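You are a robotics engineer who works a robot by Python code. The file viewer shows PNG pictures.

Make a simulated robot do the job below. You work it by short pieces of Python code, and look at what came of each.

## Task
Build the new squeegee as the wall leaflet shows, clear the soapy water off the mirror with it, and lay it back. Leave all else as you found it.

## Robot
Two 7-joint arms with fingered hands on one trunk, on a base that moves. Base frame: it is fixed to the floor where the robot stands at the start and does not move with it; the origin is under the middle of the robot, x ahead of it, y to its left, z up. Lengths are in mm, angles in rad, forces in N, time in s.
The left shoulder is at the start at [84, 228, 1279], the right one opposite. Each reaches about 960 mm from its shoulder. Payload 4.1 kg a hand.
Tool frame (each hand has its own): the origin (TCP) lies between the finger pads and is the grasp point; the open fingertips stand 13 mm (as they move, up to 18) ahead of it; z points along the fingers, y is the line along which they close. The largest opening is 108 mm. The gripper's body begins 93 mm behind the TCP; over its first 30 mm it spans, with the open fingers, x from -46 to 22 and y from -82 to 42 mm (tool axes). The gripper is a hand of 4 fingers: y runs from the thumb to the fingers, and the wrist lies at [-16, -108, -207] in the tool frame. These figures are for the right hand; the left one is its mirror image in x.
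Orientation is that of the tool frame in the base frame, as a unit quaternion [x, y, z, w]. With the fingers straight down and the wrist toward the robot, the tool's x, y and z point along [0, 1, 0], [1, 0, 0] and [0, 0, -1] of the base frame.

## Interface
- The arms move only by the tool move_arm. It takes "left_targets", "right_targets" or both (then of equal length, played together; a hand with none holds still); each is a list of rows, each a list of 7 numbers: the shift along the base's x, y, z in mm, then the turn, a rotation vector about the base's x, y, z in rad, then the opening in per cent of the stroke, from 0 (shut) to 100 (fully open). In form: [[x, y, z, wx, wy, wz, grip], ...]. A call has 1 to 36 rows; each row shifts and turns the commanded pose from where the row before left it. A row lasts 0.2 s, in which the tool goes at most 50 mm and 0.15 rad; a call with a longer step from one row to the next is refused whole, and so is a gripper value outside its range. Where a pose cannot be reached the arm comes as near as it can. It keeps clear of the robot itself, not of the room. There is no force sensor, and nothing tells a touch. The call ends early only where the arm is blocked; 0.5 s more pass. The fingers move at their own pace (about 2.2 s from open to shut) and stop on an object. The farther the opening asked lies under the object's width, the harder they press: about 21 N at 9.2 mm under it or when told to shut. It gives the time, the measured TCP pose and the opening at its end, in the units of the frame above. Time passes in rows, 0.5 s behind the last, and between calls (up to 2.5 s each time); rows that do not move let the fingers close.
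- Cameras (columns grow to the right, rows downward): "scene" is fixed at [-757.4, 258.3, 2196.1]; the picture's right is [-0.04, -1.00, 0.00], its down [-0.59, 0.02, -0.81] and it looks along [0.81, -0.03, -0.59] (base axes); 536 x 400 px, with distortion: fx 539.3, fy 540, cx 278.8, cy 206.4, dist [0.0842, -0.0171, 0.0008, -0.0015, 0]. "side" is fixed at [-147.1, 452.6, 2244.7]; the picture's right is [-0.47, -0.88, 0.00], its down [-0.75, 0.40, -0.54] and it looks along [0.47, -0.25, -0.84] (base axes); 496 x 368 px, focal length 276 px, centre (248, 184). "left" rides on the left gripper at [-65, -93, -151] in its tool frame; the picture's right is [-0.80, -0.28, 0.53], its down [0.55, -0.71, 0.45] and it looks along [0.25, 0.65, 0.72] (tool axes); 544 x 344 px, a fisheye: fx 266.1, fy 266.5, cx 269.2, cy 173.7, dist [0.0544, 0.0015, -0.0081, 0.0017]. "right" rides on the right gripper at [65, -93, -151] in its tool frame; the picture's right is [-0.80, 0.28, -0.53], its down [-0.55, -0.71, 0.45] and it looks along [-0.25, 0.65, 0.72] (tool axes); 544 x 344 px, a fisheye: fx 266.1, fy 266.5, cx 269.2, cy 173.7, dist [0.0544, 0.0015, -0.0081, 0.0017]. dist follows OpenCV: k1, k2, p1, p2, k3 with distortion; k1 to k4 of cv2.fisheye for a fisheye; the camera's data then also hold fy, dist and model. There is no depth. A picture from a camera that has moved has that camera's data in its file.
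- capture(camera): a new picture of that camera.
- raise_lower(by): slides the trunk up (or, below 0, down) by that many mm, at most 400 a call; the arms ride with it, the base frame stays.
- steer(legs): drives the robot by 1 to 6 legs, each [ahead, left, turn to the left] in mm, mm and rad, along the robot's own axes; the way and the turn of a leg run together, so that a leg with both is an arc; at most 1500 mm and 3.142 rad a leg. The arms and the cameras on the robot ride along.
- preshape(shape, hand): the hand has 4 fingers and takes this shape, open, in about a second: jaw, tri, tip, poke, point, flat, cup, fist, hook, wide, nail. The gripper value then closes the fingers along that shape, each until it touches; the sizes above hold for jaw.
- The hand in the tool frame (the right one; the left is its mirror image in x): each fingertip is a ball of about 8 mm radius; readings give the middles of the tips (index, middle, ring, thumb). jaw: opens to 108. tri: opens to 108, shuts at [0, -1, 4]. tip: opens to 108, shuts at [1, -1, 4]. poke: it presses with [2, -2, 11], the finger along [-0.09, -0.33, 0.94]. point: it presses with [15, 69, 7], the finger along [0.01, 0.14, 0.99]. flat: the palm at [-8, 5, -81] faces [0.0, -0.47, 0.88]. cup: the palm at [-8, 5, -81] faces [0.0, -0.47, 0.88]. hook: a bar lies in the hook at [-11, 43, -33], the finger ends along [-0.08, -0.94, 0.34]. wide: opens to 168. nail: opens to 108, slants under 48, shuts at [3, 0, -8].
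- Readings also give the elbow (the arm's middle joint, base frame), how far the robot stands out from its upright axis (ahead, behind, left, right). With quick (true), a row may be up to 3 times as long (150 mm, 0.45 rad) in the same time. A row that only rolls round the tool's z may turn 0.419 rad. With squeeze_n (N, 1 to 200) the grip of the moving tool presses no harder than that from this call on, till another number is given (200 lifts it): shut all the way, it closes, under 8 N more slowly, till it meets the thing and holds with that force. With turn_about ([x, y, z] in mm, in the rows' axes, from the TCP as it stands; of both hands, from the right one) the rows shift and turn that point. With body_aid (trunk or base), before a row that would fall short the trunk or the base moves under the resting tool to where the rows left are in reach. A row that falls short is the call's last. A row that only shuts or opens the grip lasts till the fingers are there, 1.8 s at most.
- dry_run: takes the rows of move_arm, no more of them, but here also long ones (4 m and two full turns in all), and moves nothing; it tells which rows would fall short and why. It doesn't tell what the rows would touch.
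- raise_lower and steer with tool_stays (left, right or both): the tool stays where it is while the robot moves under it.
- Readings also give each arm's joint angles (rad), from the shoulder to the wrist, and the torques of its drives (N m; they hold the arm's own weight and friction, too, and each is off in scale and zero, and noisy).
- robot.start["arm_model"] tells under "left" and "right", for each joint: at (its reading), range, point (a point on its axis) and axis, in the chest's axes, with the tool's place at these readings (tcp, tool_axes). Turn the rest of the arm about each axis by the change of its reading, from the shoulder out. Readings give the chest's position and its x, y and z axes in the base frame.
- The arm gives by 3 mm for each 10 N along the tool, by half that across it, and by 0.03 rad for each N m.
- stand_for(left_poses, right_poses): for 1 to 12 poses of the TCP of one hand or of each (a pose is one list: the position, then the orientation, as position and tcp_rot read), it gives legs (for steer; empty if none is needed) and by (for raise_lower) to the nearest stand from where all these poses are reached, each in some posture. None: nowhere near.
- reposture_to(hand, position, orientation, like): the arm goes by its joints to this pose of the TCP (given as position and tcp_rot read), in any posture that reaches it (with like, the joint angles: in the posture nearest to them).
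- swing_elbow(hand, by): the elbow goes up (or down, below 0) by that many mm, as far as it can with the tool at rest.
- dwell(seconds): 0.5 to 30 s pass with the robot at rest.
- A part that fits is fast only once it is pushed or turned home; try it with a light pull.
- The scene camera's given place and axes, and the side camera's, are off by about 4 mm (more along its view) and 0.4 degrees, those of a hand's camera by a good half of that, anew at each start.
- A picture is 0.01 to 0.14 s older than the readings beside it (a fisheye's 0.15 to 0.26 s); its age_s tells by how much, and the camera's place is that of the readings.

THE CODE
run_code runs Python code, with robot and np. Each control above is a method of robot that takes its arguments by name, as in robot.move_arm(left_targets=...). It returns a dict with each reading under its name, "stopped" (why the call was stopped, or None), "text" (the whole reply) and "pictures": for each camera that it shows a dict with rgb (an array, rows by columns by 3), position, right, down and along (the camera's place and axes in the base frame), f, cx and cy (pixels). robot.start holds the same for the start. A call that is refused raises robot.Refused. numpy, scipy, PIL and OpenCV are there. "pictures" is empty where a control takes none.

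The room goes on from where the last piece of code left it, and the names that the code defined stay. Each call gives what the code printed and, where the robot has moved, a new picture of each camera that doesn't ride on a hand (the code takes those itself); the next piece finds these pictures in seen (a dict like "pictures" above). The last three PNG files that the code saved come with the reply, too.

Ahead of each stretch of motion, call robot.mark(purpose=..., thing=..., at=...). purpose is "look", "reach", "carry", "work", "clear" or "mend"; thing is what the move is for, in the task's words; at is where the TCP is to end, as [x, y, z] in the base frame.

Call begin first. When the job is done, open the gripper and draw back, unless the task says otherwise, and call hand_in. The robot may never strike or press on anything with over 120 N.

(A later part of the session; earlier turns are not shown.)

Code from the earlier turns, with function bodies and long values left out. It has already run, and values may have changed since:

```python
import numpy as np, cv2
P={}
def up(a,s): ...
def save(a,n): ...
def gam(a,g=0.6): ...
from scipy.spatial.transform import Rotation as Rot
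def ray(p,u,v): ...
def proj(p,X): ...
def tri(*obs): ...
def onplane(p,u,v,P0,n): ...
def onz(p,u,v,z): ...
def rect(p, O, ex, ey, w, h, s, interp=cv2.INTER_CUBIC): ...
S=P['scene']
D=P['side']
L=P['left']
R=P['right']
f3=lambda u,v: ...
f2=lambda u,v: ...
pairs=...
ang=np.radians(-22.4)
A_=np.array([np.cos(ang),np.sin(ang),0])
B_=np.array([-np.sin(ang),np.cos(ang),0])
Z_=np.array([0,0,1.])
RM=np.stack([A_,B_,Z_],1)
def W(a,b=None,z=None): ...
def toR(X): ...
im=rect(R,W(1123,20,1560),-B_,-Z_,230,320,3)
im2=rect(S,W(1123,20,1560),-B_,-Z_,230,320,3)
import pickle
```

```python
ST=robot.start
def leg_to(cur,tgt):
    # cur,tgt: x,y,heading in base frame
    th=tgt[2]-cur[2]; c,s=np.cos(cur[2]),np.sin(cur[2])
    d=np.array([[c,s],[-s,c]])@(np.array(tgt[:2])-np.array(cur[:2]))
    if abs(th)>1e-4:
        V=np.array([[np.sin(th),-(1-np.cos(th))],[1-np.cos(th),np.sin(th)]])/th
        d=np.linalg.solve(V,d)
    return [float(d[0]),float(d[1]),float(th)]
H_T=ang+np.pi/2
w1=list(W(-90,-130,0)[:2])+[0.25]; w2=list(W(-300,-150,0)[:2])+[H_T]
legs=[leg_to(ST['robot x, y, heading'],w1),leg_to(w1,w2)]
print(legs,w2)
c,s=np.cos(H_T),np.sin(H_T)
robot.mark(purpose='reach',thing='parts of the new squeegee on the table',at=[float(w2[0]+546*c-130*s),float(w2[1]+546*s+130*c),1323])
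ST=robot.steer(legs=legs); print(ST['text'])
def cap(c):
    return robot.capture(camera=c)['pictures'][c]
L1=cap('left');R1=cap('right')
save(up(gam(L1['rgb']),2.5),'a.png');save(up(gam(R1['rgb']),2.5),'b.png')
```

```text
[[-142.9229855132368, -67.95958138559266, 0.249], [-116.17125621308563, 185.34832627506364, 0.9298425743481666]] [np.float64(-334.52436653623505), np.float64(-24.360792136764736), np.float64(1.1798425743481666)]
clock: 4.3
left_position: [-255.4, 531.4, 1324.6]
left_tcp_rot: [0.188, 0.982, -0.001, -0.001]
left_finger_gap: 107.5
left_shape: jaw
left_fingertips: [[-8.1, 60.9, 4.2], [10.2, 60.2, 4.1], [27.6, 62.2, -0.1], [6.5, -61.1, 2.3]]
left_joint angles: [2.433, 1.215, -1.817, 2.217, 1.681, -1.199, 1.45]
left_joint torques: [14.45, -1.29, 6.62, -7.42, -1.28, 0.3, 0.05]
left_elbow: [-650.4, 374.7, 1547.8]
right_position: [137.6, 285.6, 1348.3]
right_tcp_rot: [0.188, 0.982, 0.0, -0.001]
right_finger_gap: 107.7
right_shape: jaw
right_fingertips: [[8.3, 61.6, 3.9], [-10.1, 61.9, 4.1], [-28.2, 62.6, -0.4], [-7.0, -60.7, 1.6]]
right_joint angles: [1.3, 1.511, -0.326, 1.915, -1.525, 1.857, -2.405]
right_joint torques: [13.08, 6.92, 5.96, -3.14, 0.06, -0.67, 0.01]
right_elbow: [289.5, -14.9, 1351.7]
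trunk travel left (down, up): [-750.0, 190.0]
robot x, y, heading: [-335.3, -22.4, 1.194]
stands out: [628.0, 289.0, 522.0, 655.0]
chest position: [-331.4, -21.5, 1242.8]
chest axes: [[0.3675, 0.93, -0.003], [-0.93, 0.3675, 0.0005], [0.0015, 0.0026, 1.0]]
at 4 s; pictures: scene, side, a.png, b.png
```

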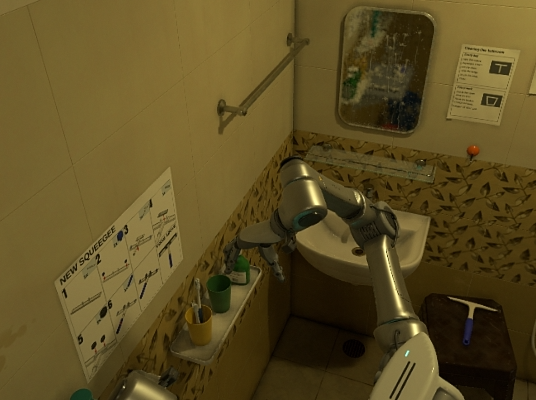

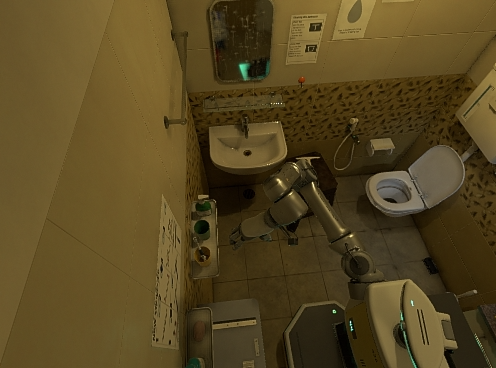

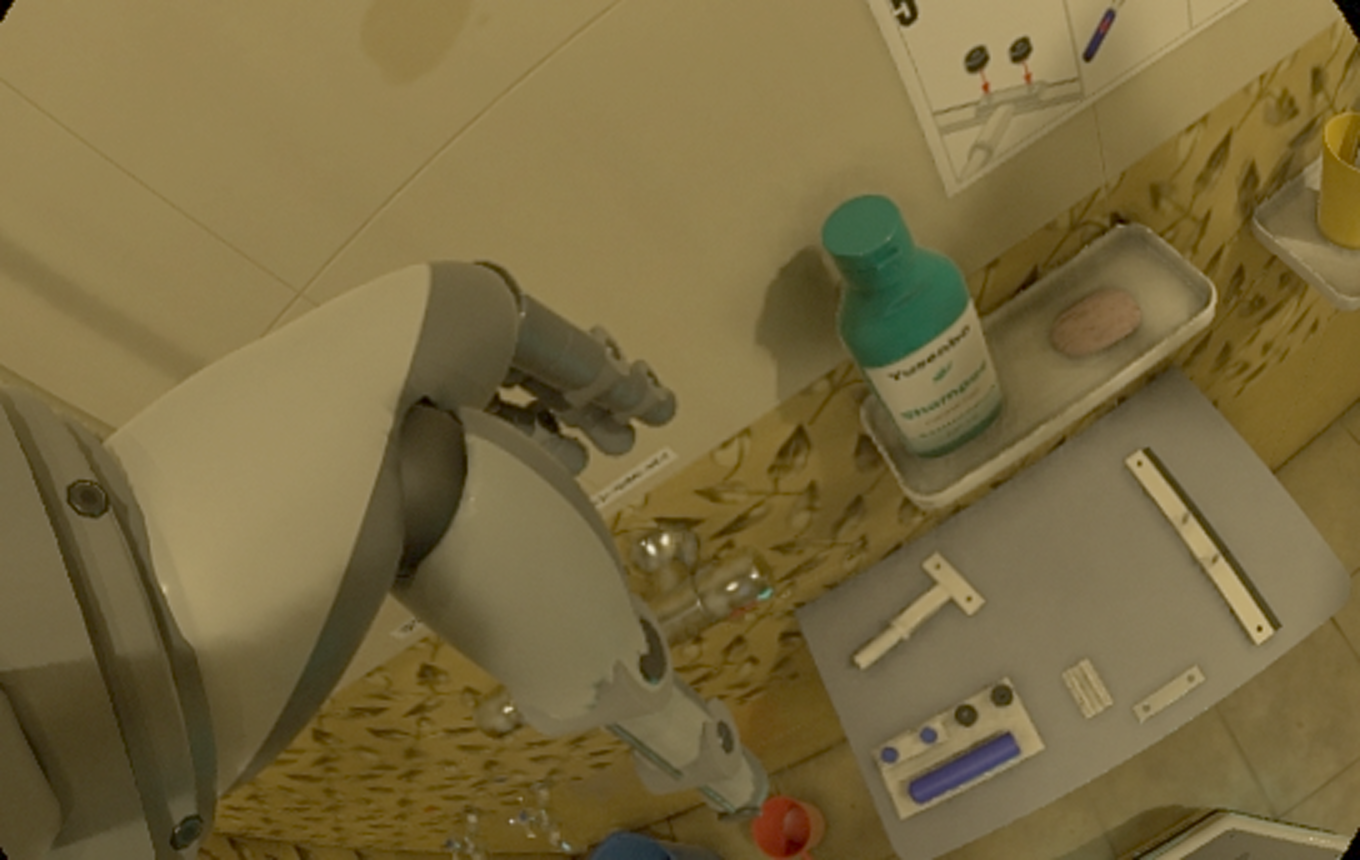

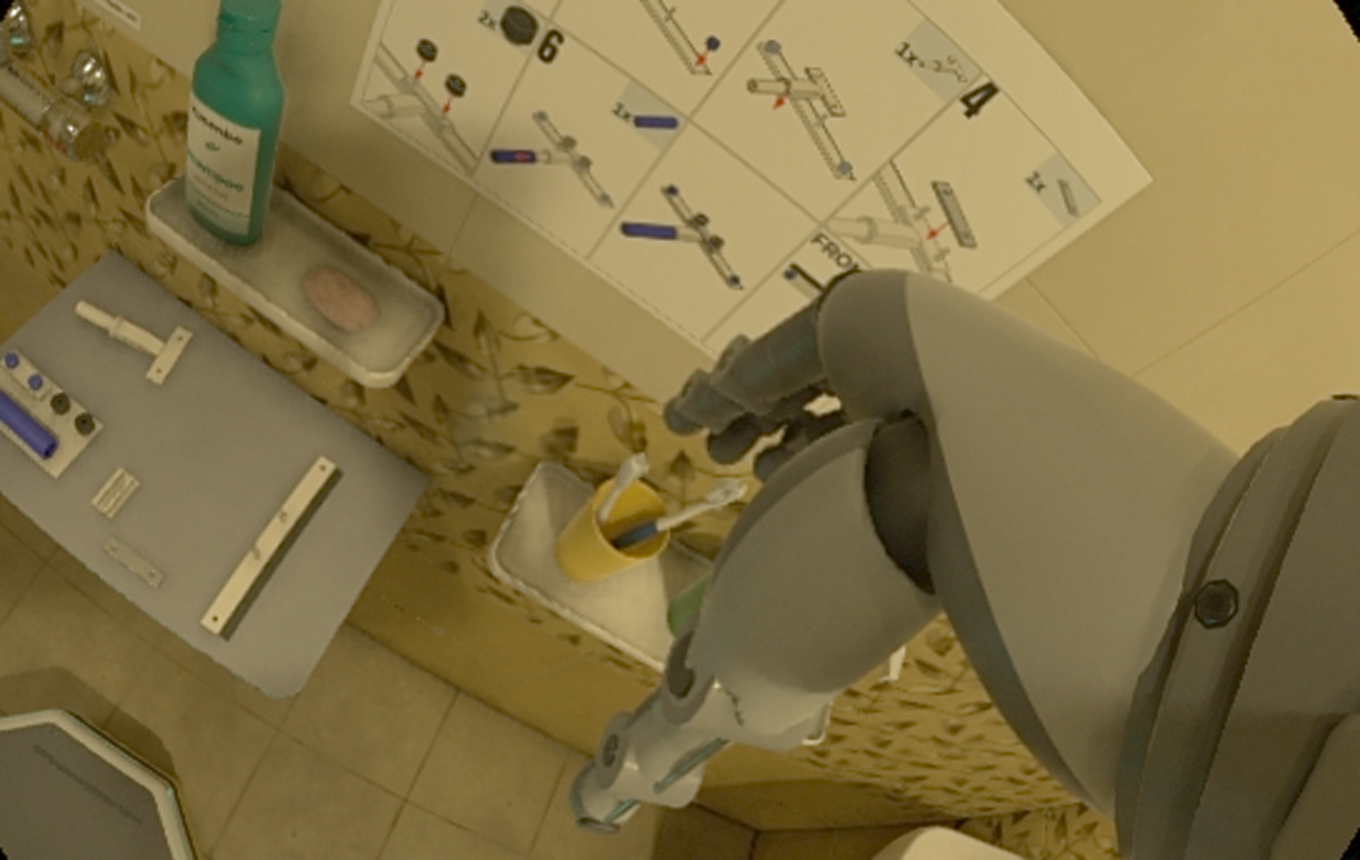

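```python
S1=seen['scene'];D1=seen['side']
def avgcap(c,n=6):
    ps=[cap(c) for _ in range(n)]
    p=dict(ps[-1]); p['rgb']=np.mean([q['rgb'].astype(np.float32) for q in ps],0).round().astype(np.uint8); return p
fs=lambda u,v,s:((u+.5)/s-.5,(v+.5)/s-.5)
for k,(a,b) in {'ch end hole far':((1139,463),(324,469)),'ch hole near':((1259,629),(214,620)),'neck h1':((937,567),(182,339)),'neck h2':((968,599),(159,371)),'plate h1':((1146,708),(114,547)),'plate h2':((1192,679),(153,576)),'nut1':((1002,693),(85,423)),'nut2':((965,714),(60,403)),'pin1':((929,735),(36,382)),'pin2':((888,754),(12,359)),'table FL':((796,610),(113,250)),'table FR':((1176,367),(431,481)),'leafBL':((951,195),(352,104)),'soap':((1097,322),(340,298))}.items():
    X,e=tri((L1,*fs(*a,2.5)),(R1,*fs(*b,2.5)));print(k,toR(X),e)
im=rect(R1,W(-280,587,1510),A_,-Z_,460,340,3.2)
save(gam(im,.9),'a.png')
im=rect(S1,W(-280,587,1510),A_,-Z_,460,340,3.2)
save(gam(im,.9),'b.png')
```

```text
ch end hole far [-166.4  519.9  811.5] [3.4, 3.4]
ch hole near [-166.9  321.1  810.8] [3.1, 3.1]
neck h1 [-397.3  548.6  802.2] [2.9, 2.9]
neck h2 [-386.1  499.5  806.9] [3.6, 3.6]
plate h1 [-292.2  320.4  806.5] [2.9, 2.9]
plate h2 [-242.7  320.5  806. ] [2.0, 2.0]
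nut1 [-400.6  398.8  817.6] [3.9, 3.9]
nut2 [-440.6  398.5  814.6] [4.1, 4.1]
pin1 [-479.7  397.3  815.8] [3.3, 3.3]
pin2 [-523.7  398.5  815. ] [3.5, 3.5]
table FL [-554.3  584.3  805.1] [4.7, 4.7]
table FR [-61.9 584.5 804.7] [3.1, 3.1]
leafBL [-259.7  586.6 1194.8] [3.1, 3.1]
soap [-200.4  538.2 1062.7] [2.4, 2.4]
at 4 s; pictures: a.png, b.png
```

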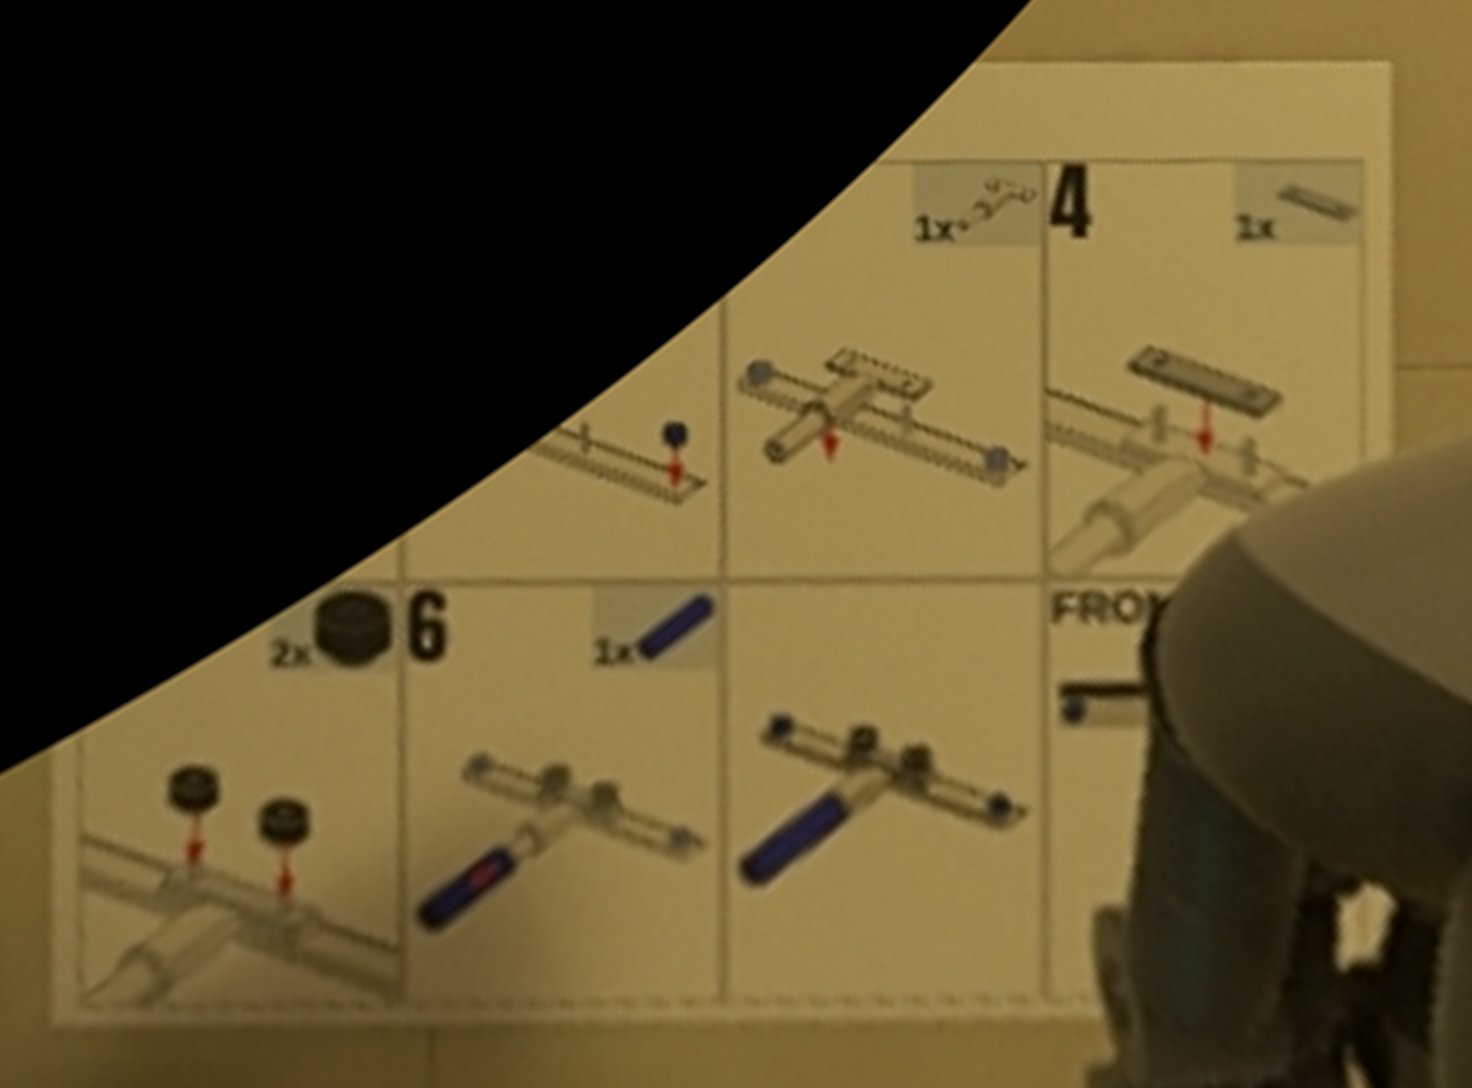

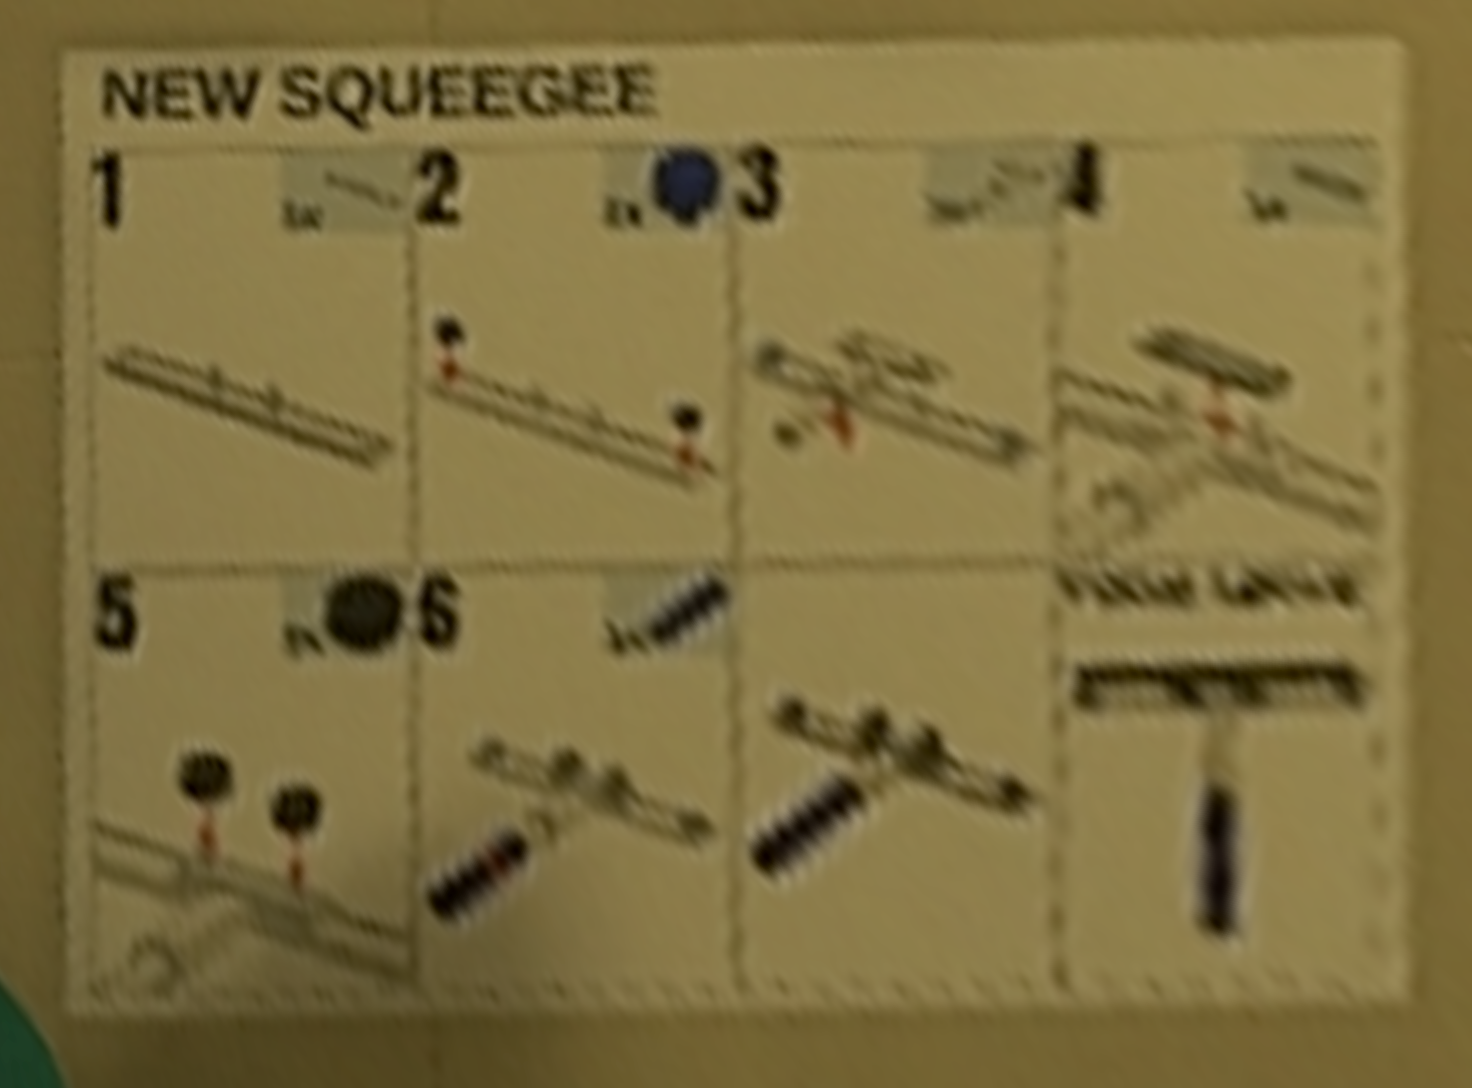

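```python
def topview(p,z,a0=-570,a1=-50,b0=270,b1=600,s=2.8,grid=50):
    im=rect(p,W(a0,b1,z),A_,-B_,a1-a0,b1-b0,s)
    im=gam(im,.8).copy()
    if grid:
        for a in range(int(np.ceil(a0/grid))*grid,int(a1),grid):
            x=int((a-a0)*s); cv2.line(im,(x,0),(x,10),(255,0,0),1); cv2.putText(im,str(a),(x+2,22),0,.45,(255,0,0),1)
        for b in range(int(np.ceil(b0/grid))*grid,int(b1),grid):
            y=int((b1-b)*s); cv2.line(im,(0,y),(10,y),(255,0,0),1); cv2.putText(im,str(b),(12,y+4),0,.45,(255,0,0),1)
    return im
import time;t=time.time()
L1=avgcap('left');R1=avgcap('right');print(time.time()-t)
save(topview(L1,805),'a.png');save(topview(R1,805),'b.png')
print(robot.capture(camera='left')['clock'])
```

```text
5.775686979293823
Traceback (most recent call last):
  File "code7", line 14, in <module>
    print(robot.capture(camera='left')['clock'])
          ~~~~~~~~~~~~~~~~~~~~~~~~~~~~^^^^^^^^^
KeyError: 'clock'
at 4 s; pictures: a.png, b.png
```

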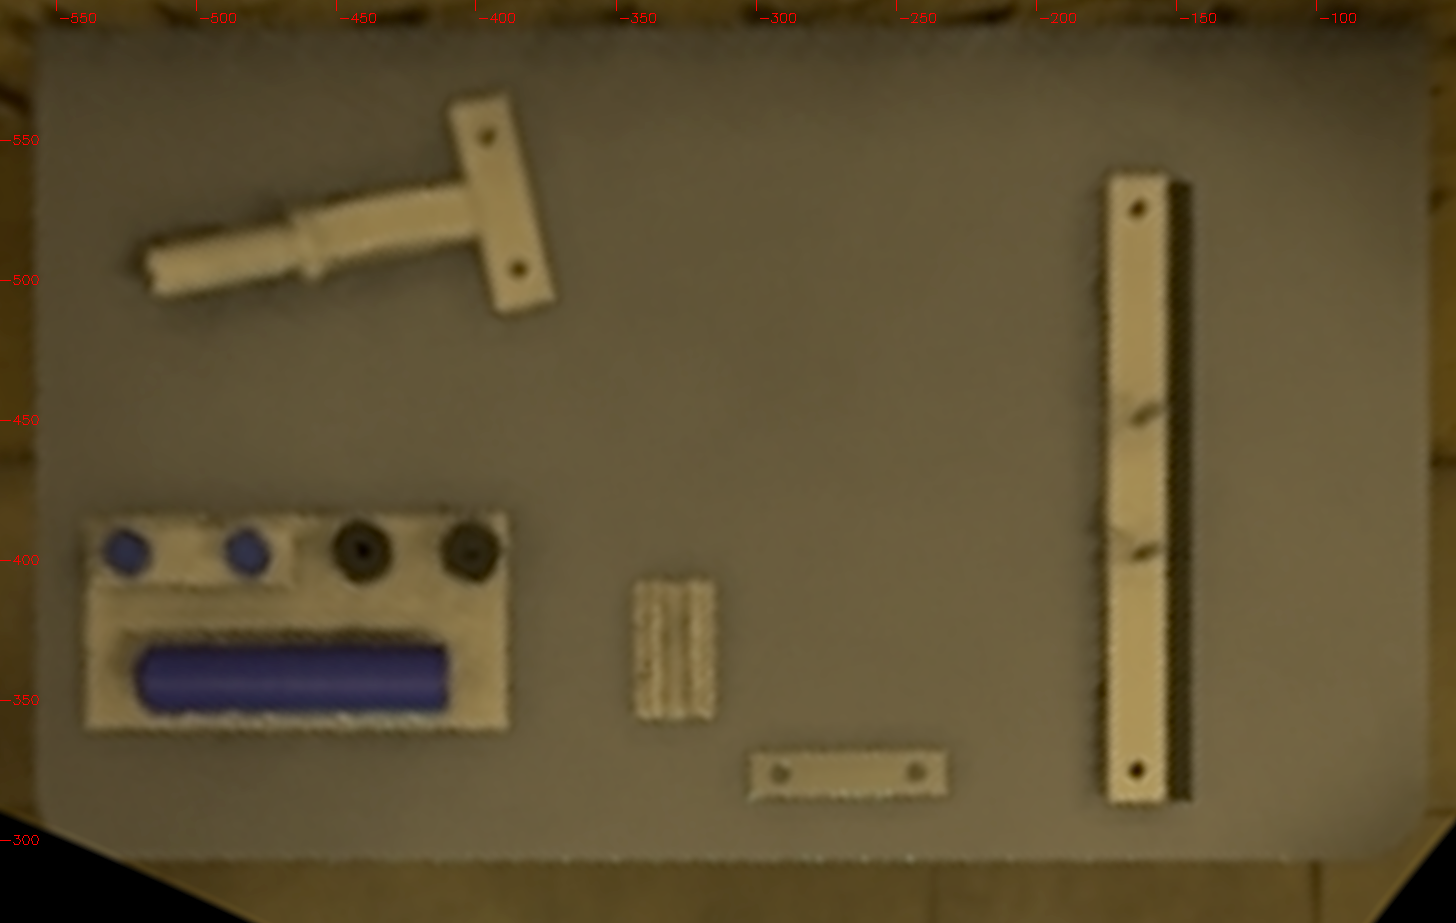

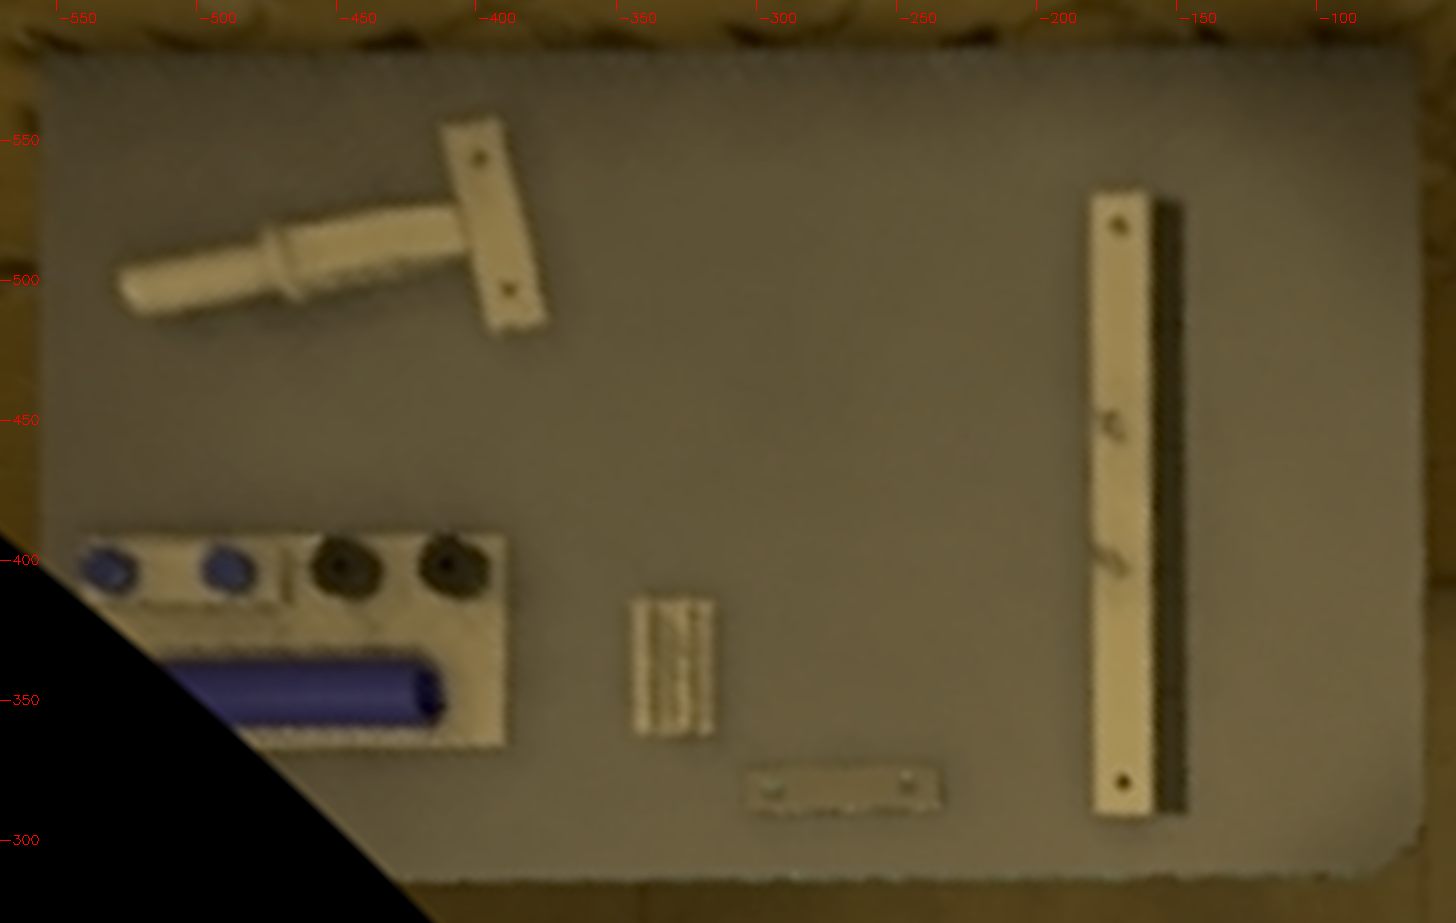

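```python
AM=robot.start['arm_model']
def fk(hand,q,st=None,chest=None):
    m=AM[hand]; Rm=np.eye(3); t=np.zeros(3); pts=[];axs=[]
    for i in range(7):
        p=np.array(m['point'][i]);ax=np.array(m['axis'][i]);ax/=np.linalg.norm(ax)
        pts.append(Rm@p+t);axs.append(Rm@ax)
        Ri=Rot.from_rotvec(ax*(q[i]-m['at'][i])).as_matrix()
        t=Rm@(p-Ri@p)+t; Rm=Rm@Ri
    tcp=Rm@np.array(m['tcp'])+t; Rt=Rm@np.array(m['tool_axes']).T
    if chest is None:
        st=st or ST; chest=(np.array(st['chest position']),np.array(st['chest axes']).T)
    c,C=chest
    return C@tcp+c,C@Rt,np.array(pts)@C.T+c,np.array(axs)@C.T
for h in ['left','right']:
    p,Rt,pts,axs=fk(h,ST[h+'_joint angles']);print(p,ST[h+'_position']);print(toR(pts))
def meas(h,st=None):
    st=st or ST
    return np.array(st[h+'_position'],float),Rot.from_quat(st[h+'_tcp_rot']).as_matrix()
R0=np.stack([-A_,B_,-Z_],1)
def TR(yaw=0,pitch=0,roll=0):
    # yaw about z (deg, + = fingers side turns to the left); pitch about tool x, roll about tool y
    return Rot.from_rotvec(Z_*np.radians(yaw)).as_matrix()@R0@Rot.from_rotvec([np.radians(pitch),0,0]).as_matrix()@Rot.from_rotvec([0,np.radians(roll),0]).as_matrix()
CMD={h:list(meas(h))+[100.] for h in ['left','right']}
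for k,(a,b) in {'tap knob':((735,585),(72,132)),'tap flange':((665,550),(88,78)),'shelf L corner':((925,508),(148,212)),'shelf R corner':((1215,300),(378,386)),'shelf wallR':((1135,226),(443,310)),'cup shelf':((1350,305),(490,560)),'bottle cap':((862,228),(250,0))}.items():
    X,e=tri((L1,*fs(*a,2.5)),(R1,*fs(*b,2.5)));print(k,toR(X),e)
save(gam(rect(L1,W(-265,587,1330),A_,-Z_,220,140,6),.9),'a.png')
```

```text
[-257.7  528.5 1326.1] [-255.4, 531.4, 1324.6]
[[-465.8  -82.5 1243.1]
 [-528.3  -69.3 1279.6]
 [-600.3  -24.8 1357.2]
 [-746.8  101.  1545.9]
 [-652.3  157.9 1543.8]
 [-454.4  281.7 1533. ]
 [-454.8  314.8 1489. ]]
[ 134.3  282.6 1350.6] [137.6, 285.6, 1348.3]
[[-134.6  -77.7 1243.2]
 [ -66.   -55.7 1258.4]
 [  39.3  -15.2 1279.9]
 [ 273.5   96.2 1354.1]
 [ 228.3  153.2 1436.8]
 [  34.6  204.3 1557.4]
 [  34.1  237.4 1513.5]]
tap knob [-529.   530.3 1035.5] [3.6, 3.6]
tap flange [-568.2  579.7 1052.1] [4.8, 4.8]
shelf L corner [-375.1  494.6 1062.2] [1.2, 1.2]
shelf R corner [-128.2  491.8 1068.7] [5.4, 5.4]
shelf wallR [-127.5  578.2 1075.3] [2.1, 2.1]
cup shelf [ 21.  462.5 974.3] [1.5, 1.5]
bottle cap [-327.3  536.2 1260.7] [1.6, 1.6]
at 4 s; pictures: a.png
```

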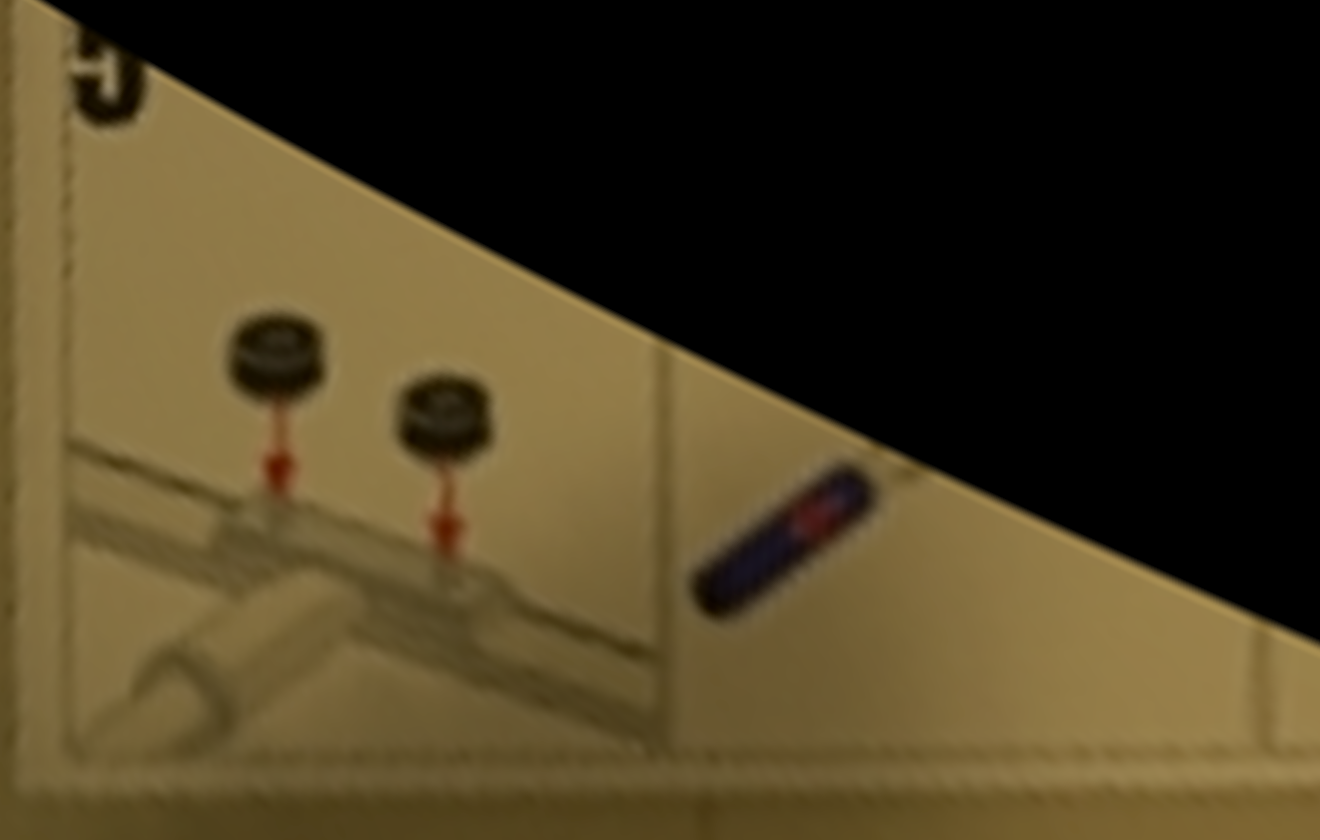

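```python
from scipy.spatial.transform import Slerp
def path_rows(h,wps,n=None,vmax=45.,wmax=0.13,ease=True):
    # wps: list of (pos_base,R or None,grip or None)
    p0,Rc,g0=CMD[h]
    Ps=[np.array(p0)];Rs=[Rc];Gs=[g0]
    for w in wps:
        Ps.append(Ps[-1] if w[0] is None else np.array(w[0],float))
        Rs.append(Rs[-1] if len(w)<2 or w[1] is None else w[1])
        Gs.append(Gs[-1] if len(w)<3 or w[2] is None else w[2])
    seg=[max(np.linalg.norm(Ps[i+1]-Ps[i])/vmax,np.linalg.norm(Rot.from_matrix(Rs[i+1]@Rs[i].T).as_rotvec())/wmax,1e-3) for i in range(len(wps))]
    T=np.r_[0,np.cumsum(seg)]
    def prof(n):
        v=np.ones(n)
        if ease and n>=4: v[0]=v[-1]=.4; 
        if ease and n>=7: v[1]=v[-2]=.8
        return v
    nmin=max(1,int(np.ceil(T[-1]-1e-6)))
    while prof(nmin).sum()<T[-1]-1e-6: nmin+=1
    if n is None or n<nmin: n=nmin
    v=prof(n); ts=np.minimum(np.cumsum(v)/v.sum()*T[-1],T[-1])
    sl=Slerp(T,Rot.from_matrix(np.array(Rs)))
    rows=[];pp=Ps[0];Rp=Rs[0];poses=[]
    for t in ts:
        p=np.array([np.interp(t,T,[q[k] for q in Ps]) for k in range(3)]);Rn=sl(t).as_matrix()
        i=min(np.searchsorted(T,t-1e-9),len(Gs)-1); g=Gs[max(i,1)]
        rows.append([*map(float,p-pp),*map(float,Rot.from_matrix(Rn@Rp.T).as_rotvec()),float(g)]);pp=p;Rp=Rn;poses.append((p,Rn))
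    return rows,[Ps[-1],Rs[-1],Gs[-1]]
def rep(hs=('left','right')):
    for h in hs:
        p,Rm=meas(h); 
        print(h,'pos',toR(p),'err',toR(p-CMD[h][0]),'rot err mrad',1000*toR(Rot.from_matrix(Rm@CMD[h][1].T).as_rotvec()),'gap',ST[h+'_finger_gap'],'elbow',toR(ST[h+'_elbow']),'q',ST[h+'_joint angles'])
        print('   tips',ST[h+'_fingertips'],'tq',ST[h+'_joint torques'])
def move(left=None,right=None,n=None,dry=False,vmax=45.,wmax=.13,ease=True,quiet=False,**kw):
    global ST
    W_={h:w for h,w in (('left',left),('right',right)) if w is not None}
    ns=[len(path_rows(h,w,n,vmax,wmax,ease)[0]) for h,w in W_.items()];N=max(ns)
    out={h:path_rows(h,w,N,vmax,wmax,ease) for h,w in W_.items()}
    args={h+'_targets':o[0] for h,o in out.items()}
    if dry:
        r=robot.dry_run(**args);print(N,'rows;',r['text']);return r
    r=robot.move_arm(**args,**kw);ST=r
    for h,o in out.items(): CMD[h]=o[1]
    if r['stopped']: print('STOPPED',r['stopped']); print(r['text'])
    if not quiet: print('rows',N,'clock',r['clock']);rep(list(W_))
    return r
def mark(purpose,thing,at): robot.mark(purpose=purpose,thing=thing,at=[float(x) for x in at])
PIC={}
def shot(name,c,n=4):
    p=avgcap(c,n); 
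    if c in('left','right'): p['tcp']=meas(c);p['tips']=np.array(ST[c+'_fingertips']);p['hand']=c
    p['st']={k:v for k,v in ST.items() if k not in('pictures','text')}
    PIC[name]=p;return p
L1['tcp']=meas('left');R1['tcp']=meas('right');L1['hand']='left';R1['hand']='right';PIC['L1']=L1;PIC['R1']=R1
lw=[(W(-470,385,950),TR(0),100)];rw=[(W(-90,370,950),TR(0),100)]
move(lw,rw,dry=True)
mark('reach','blue pins and blade bar of the new squeegee',lw[-1][0])
r=move(lw,rw)
print(r['pictures'].keys())
L2=shot('L2','left');R2=shot('R2','right')
save(up(gam(L2['rgb']),2.5),'a.png');save(up(gam(R2['rgb']),2.5),'b.png')
```

```text
11 rows; every row is in reach
left fingertips at the last pose, as now bent (base frame): [[-257.0, 588.0, 946.0], [-275.0, 595.0, 946.0], [-291.0, 603.0, 950.0], [-318.0, 481.0, 948.0]]
right fingertips at the last pose, as now bent (base frame): [[72.0, 436.0, 947.0], [90.0, 429.0, 947.0], [106.0, 423.0, 951.0], [40.0, 317.0, 949.0]]
rows 11 clock 7.5
left pos [-471.1  384.6  950.9] err [-1.1 -0.4  0.9] rot err mrad [ 0.8 -3.9  6.7] gap 107.6 elbow [-774.1  227.5 1338.2] q [1.628, 1.073, -2.119, 2.402, 0.436, -1.122, 2.098]
   tips [[-8.1, 60.9, 4.2], [10.2, 62.0, 3.9], [27.6, 62.2, -0.1], [6.5, -61.1, 2.3]] tq [18.53, 4.6, 6.82, 0.67, -0.98, -0.3, 0.06]
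right pos [-88.9 369.3 952.2] err [ 1.1 -0.7  2.2] rot err mrad [-5.9 -1.2  4.4] gap 107.7 elbow [ 242.4  152.6 1163.5] q [0.792, 1.138, -0.792, 2.239, -2.358, 1.445, -1.963]
   tips [[8.3, 61.6, 3.9], [-10.1, 61.9, 4.1], [-28.2, 62.6, -0.4], [-7.0, -60.7, 1.6]] tq [16.59, 10.11, 8.37, 2.05, 0.17, -0.33, 0.05]
dict_keys([])
at 7 s; pictures: scene, side, a.png, b.png
```

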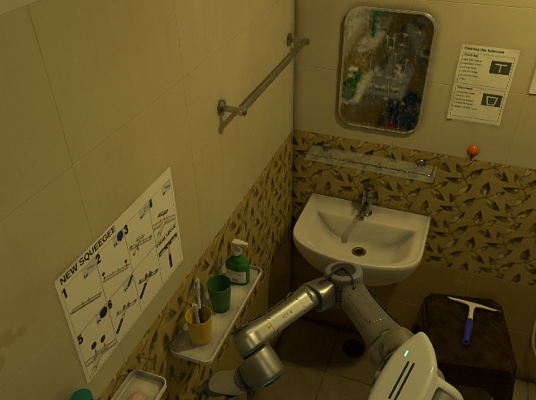

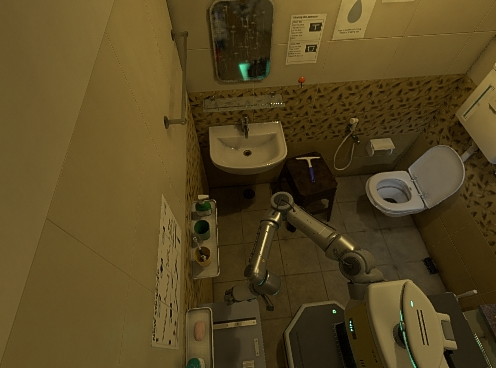

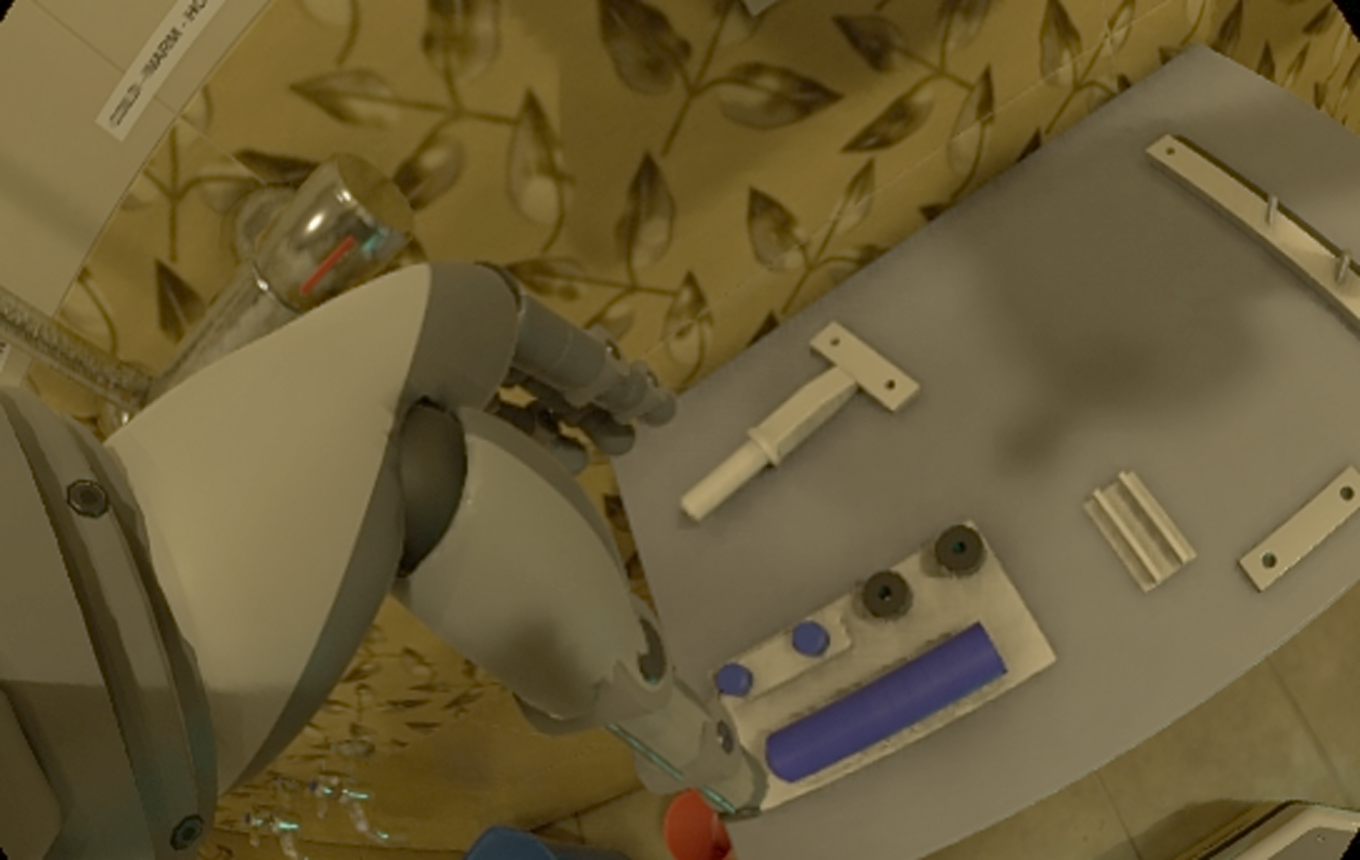

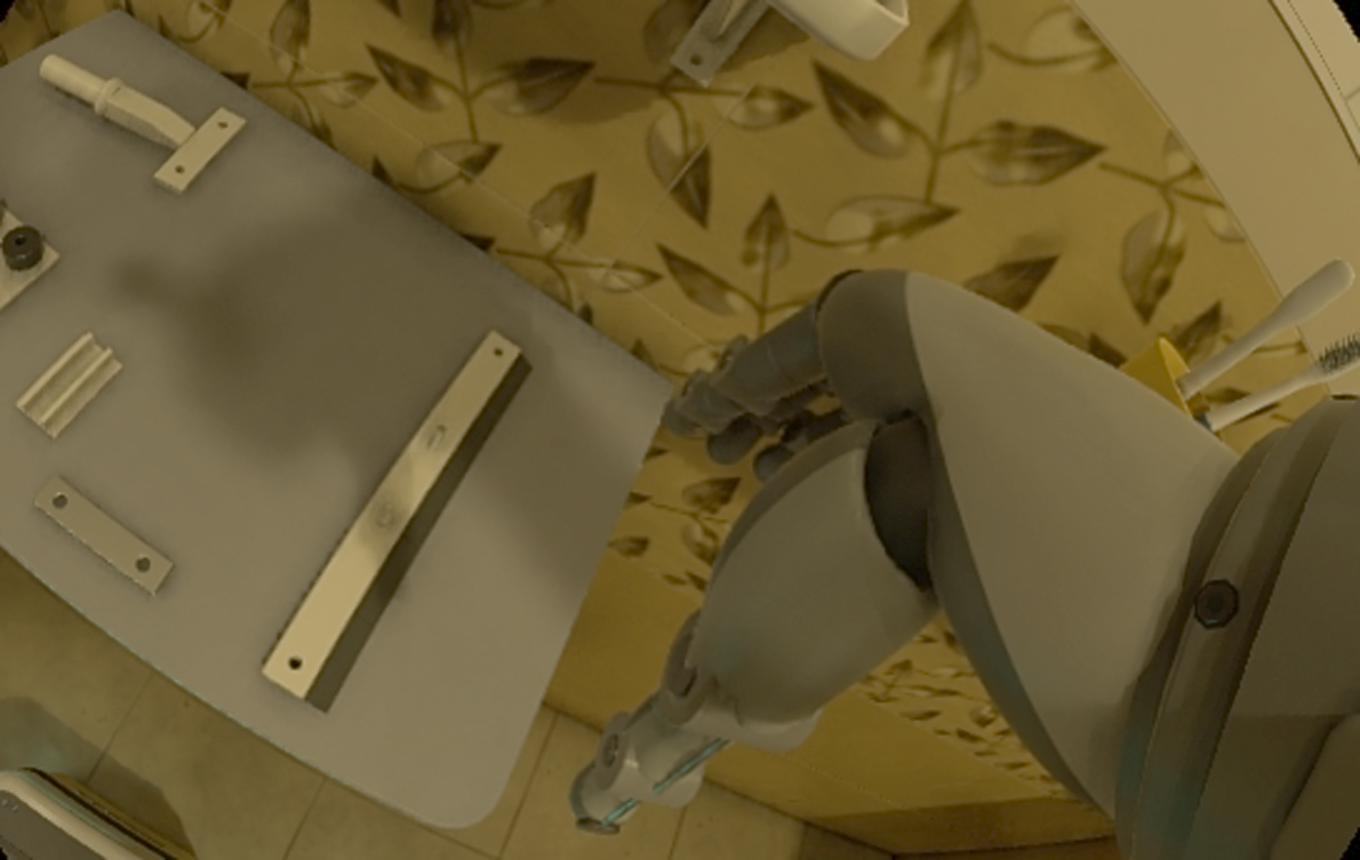

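```python
def crop(p,u0,v0,u1,v1,s,g=.7):
    return gam(up(p['rgb'][v0:v1,u0:u1],s),g)
save(crop(L2,270,110,480,330,6),'a.png')
save(crop(R2,0,10,220,295,5),'b.png')
save(np.hstack([crop(L2,444,40,544,140,8),crop(R2,120,120,220,220,8)]),'c.png')
```

```text
at 7 s; pictures: a.png, b.png, c.png
```

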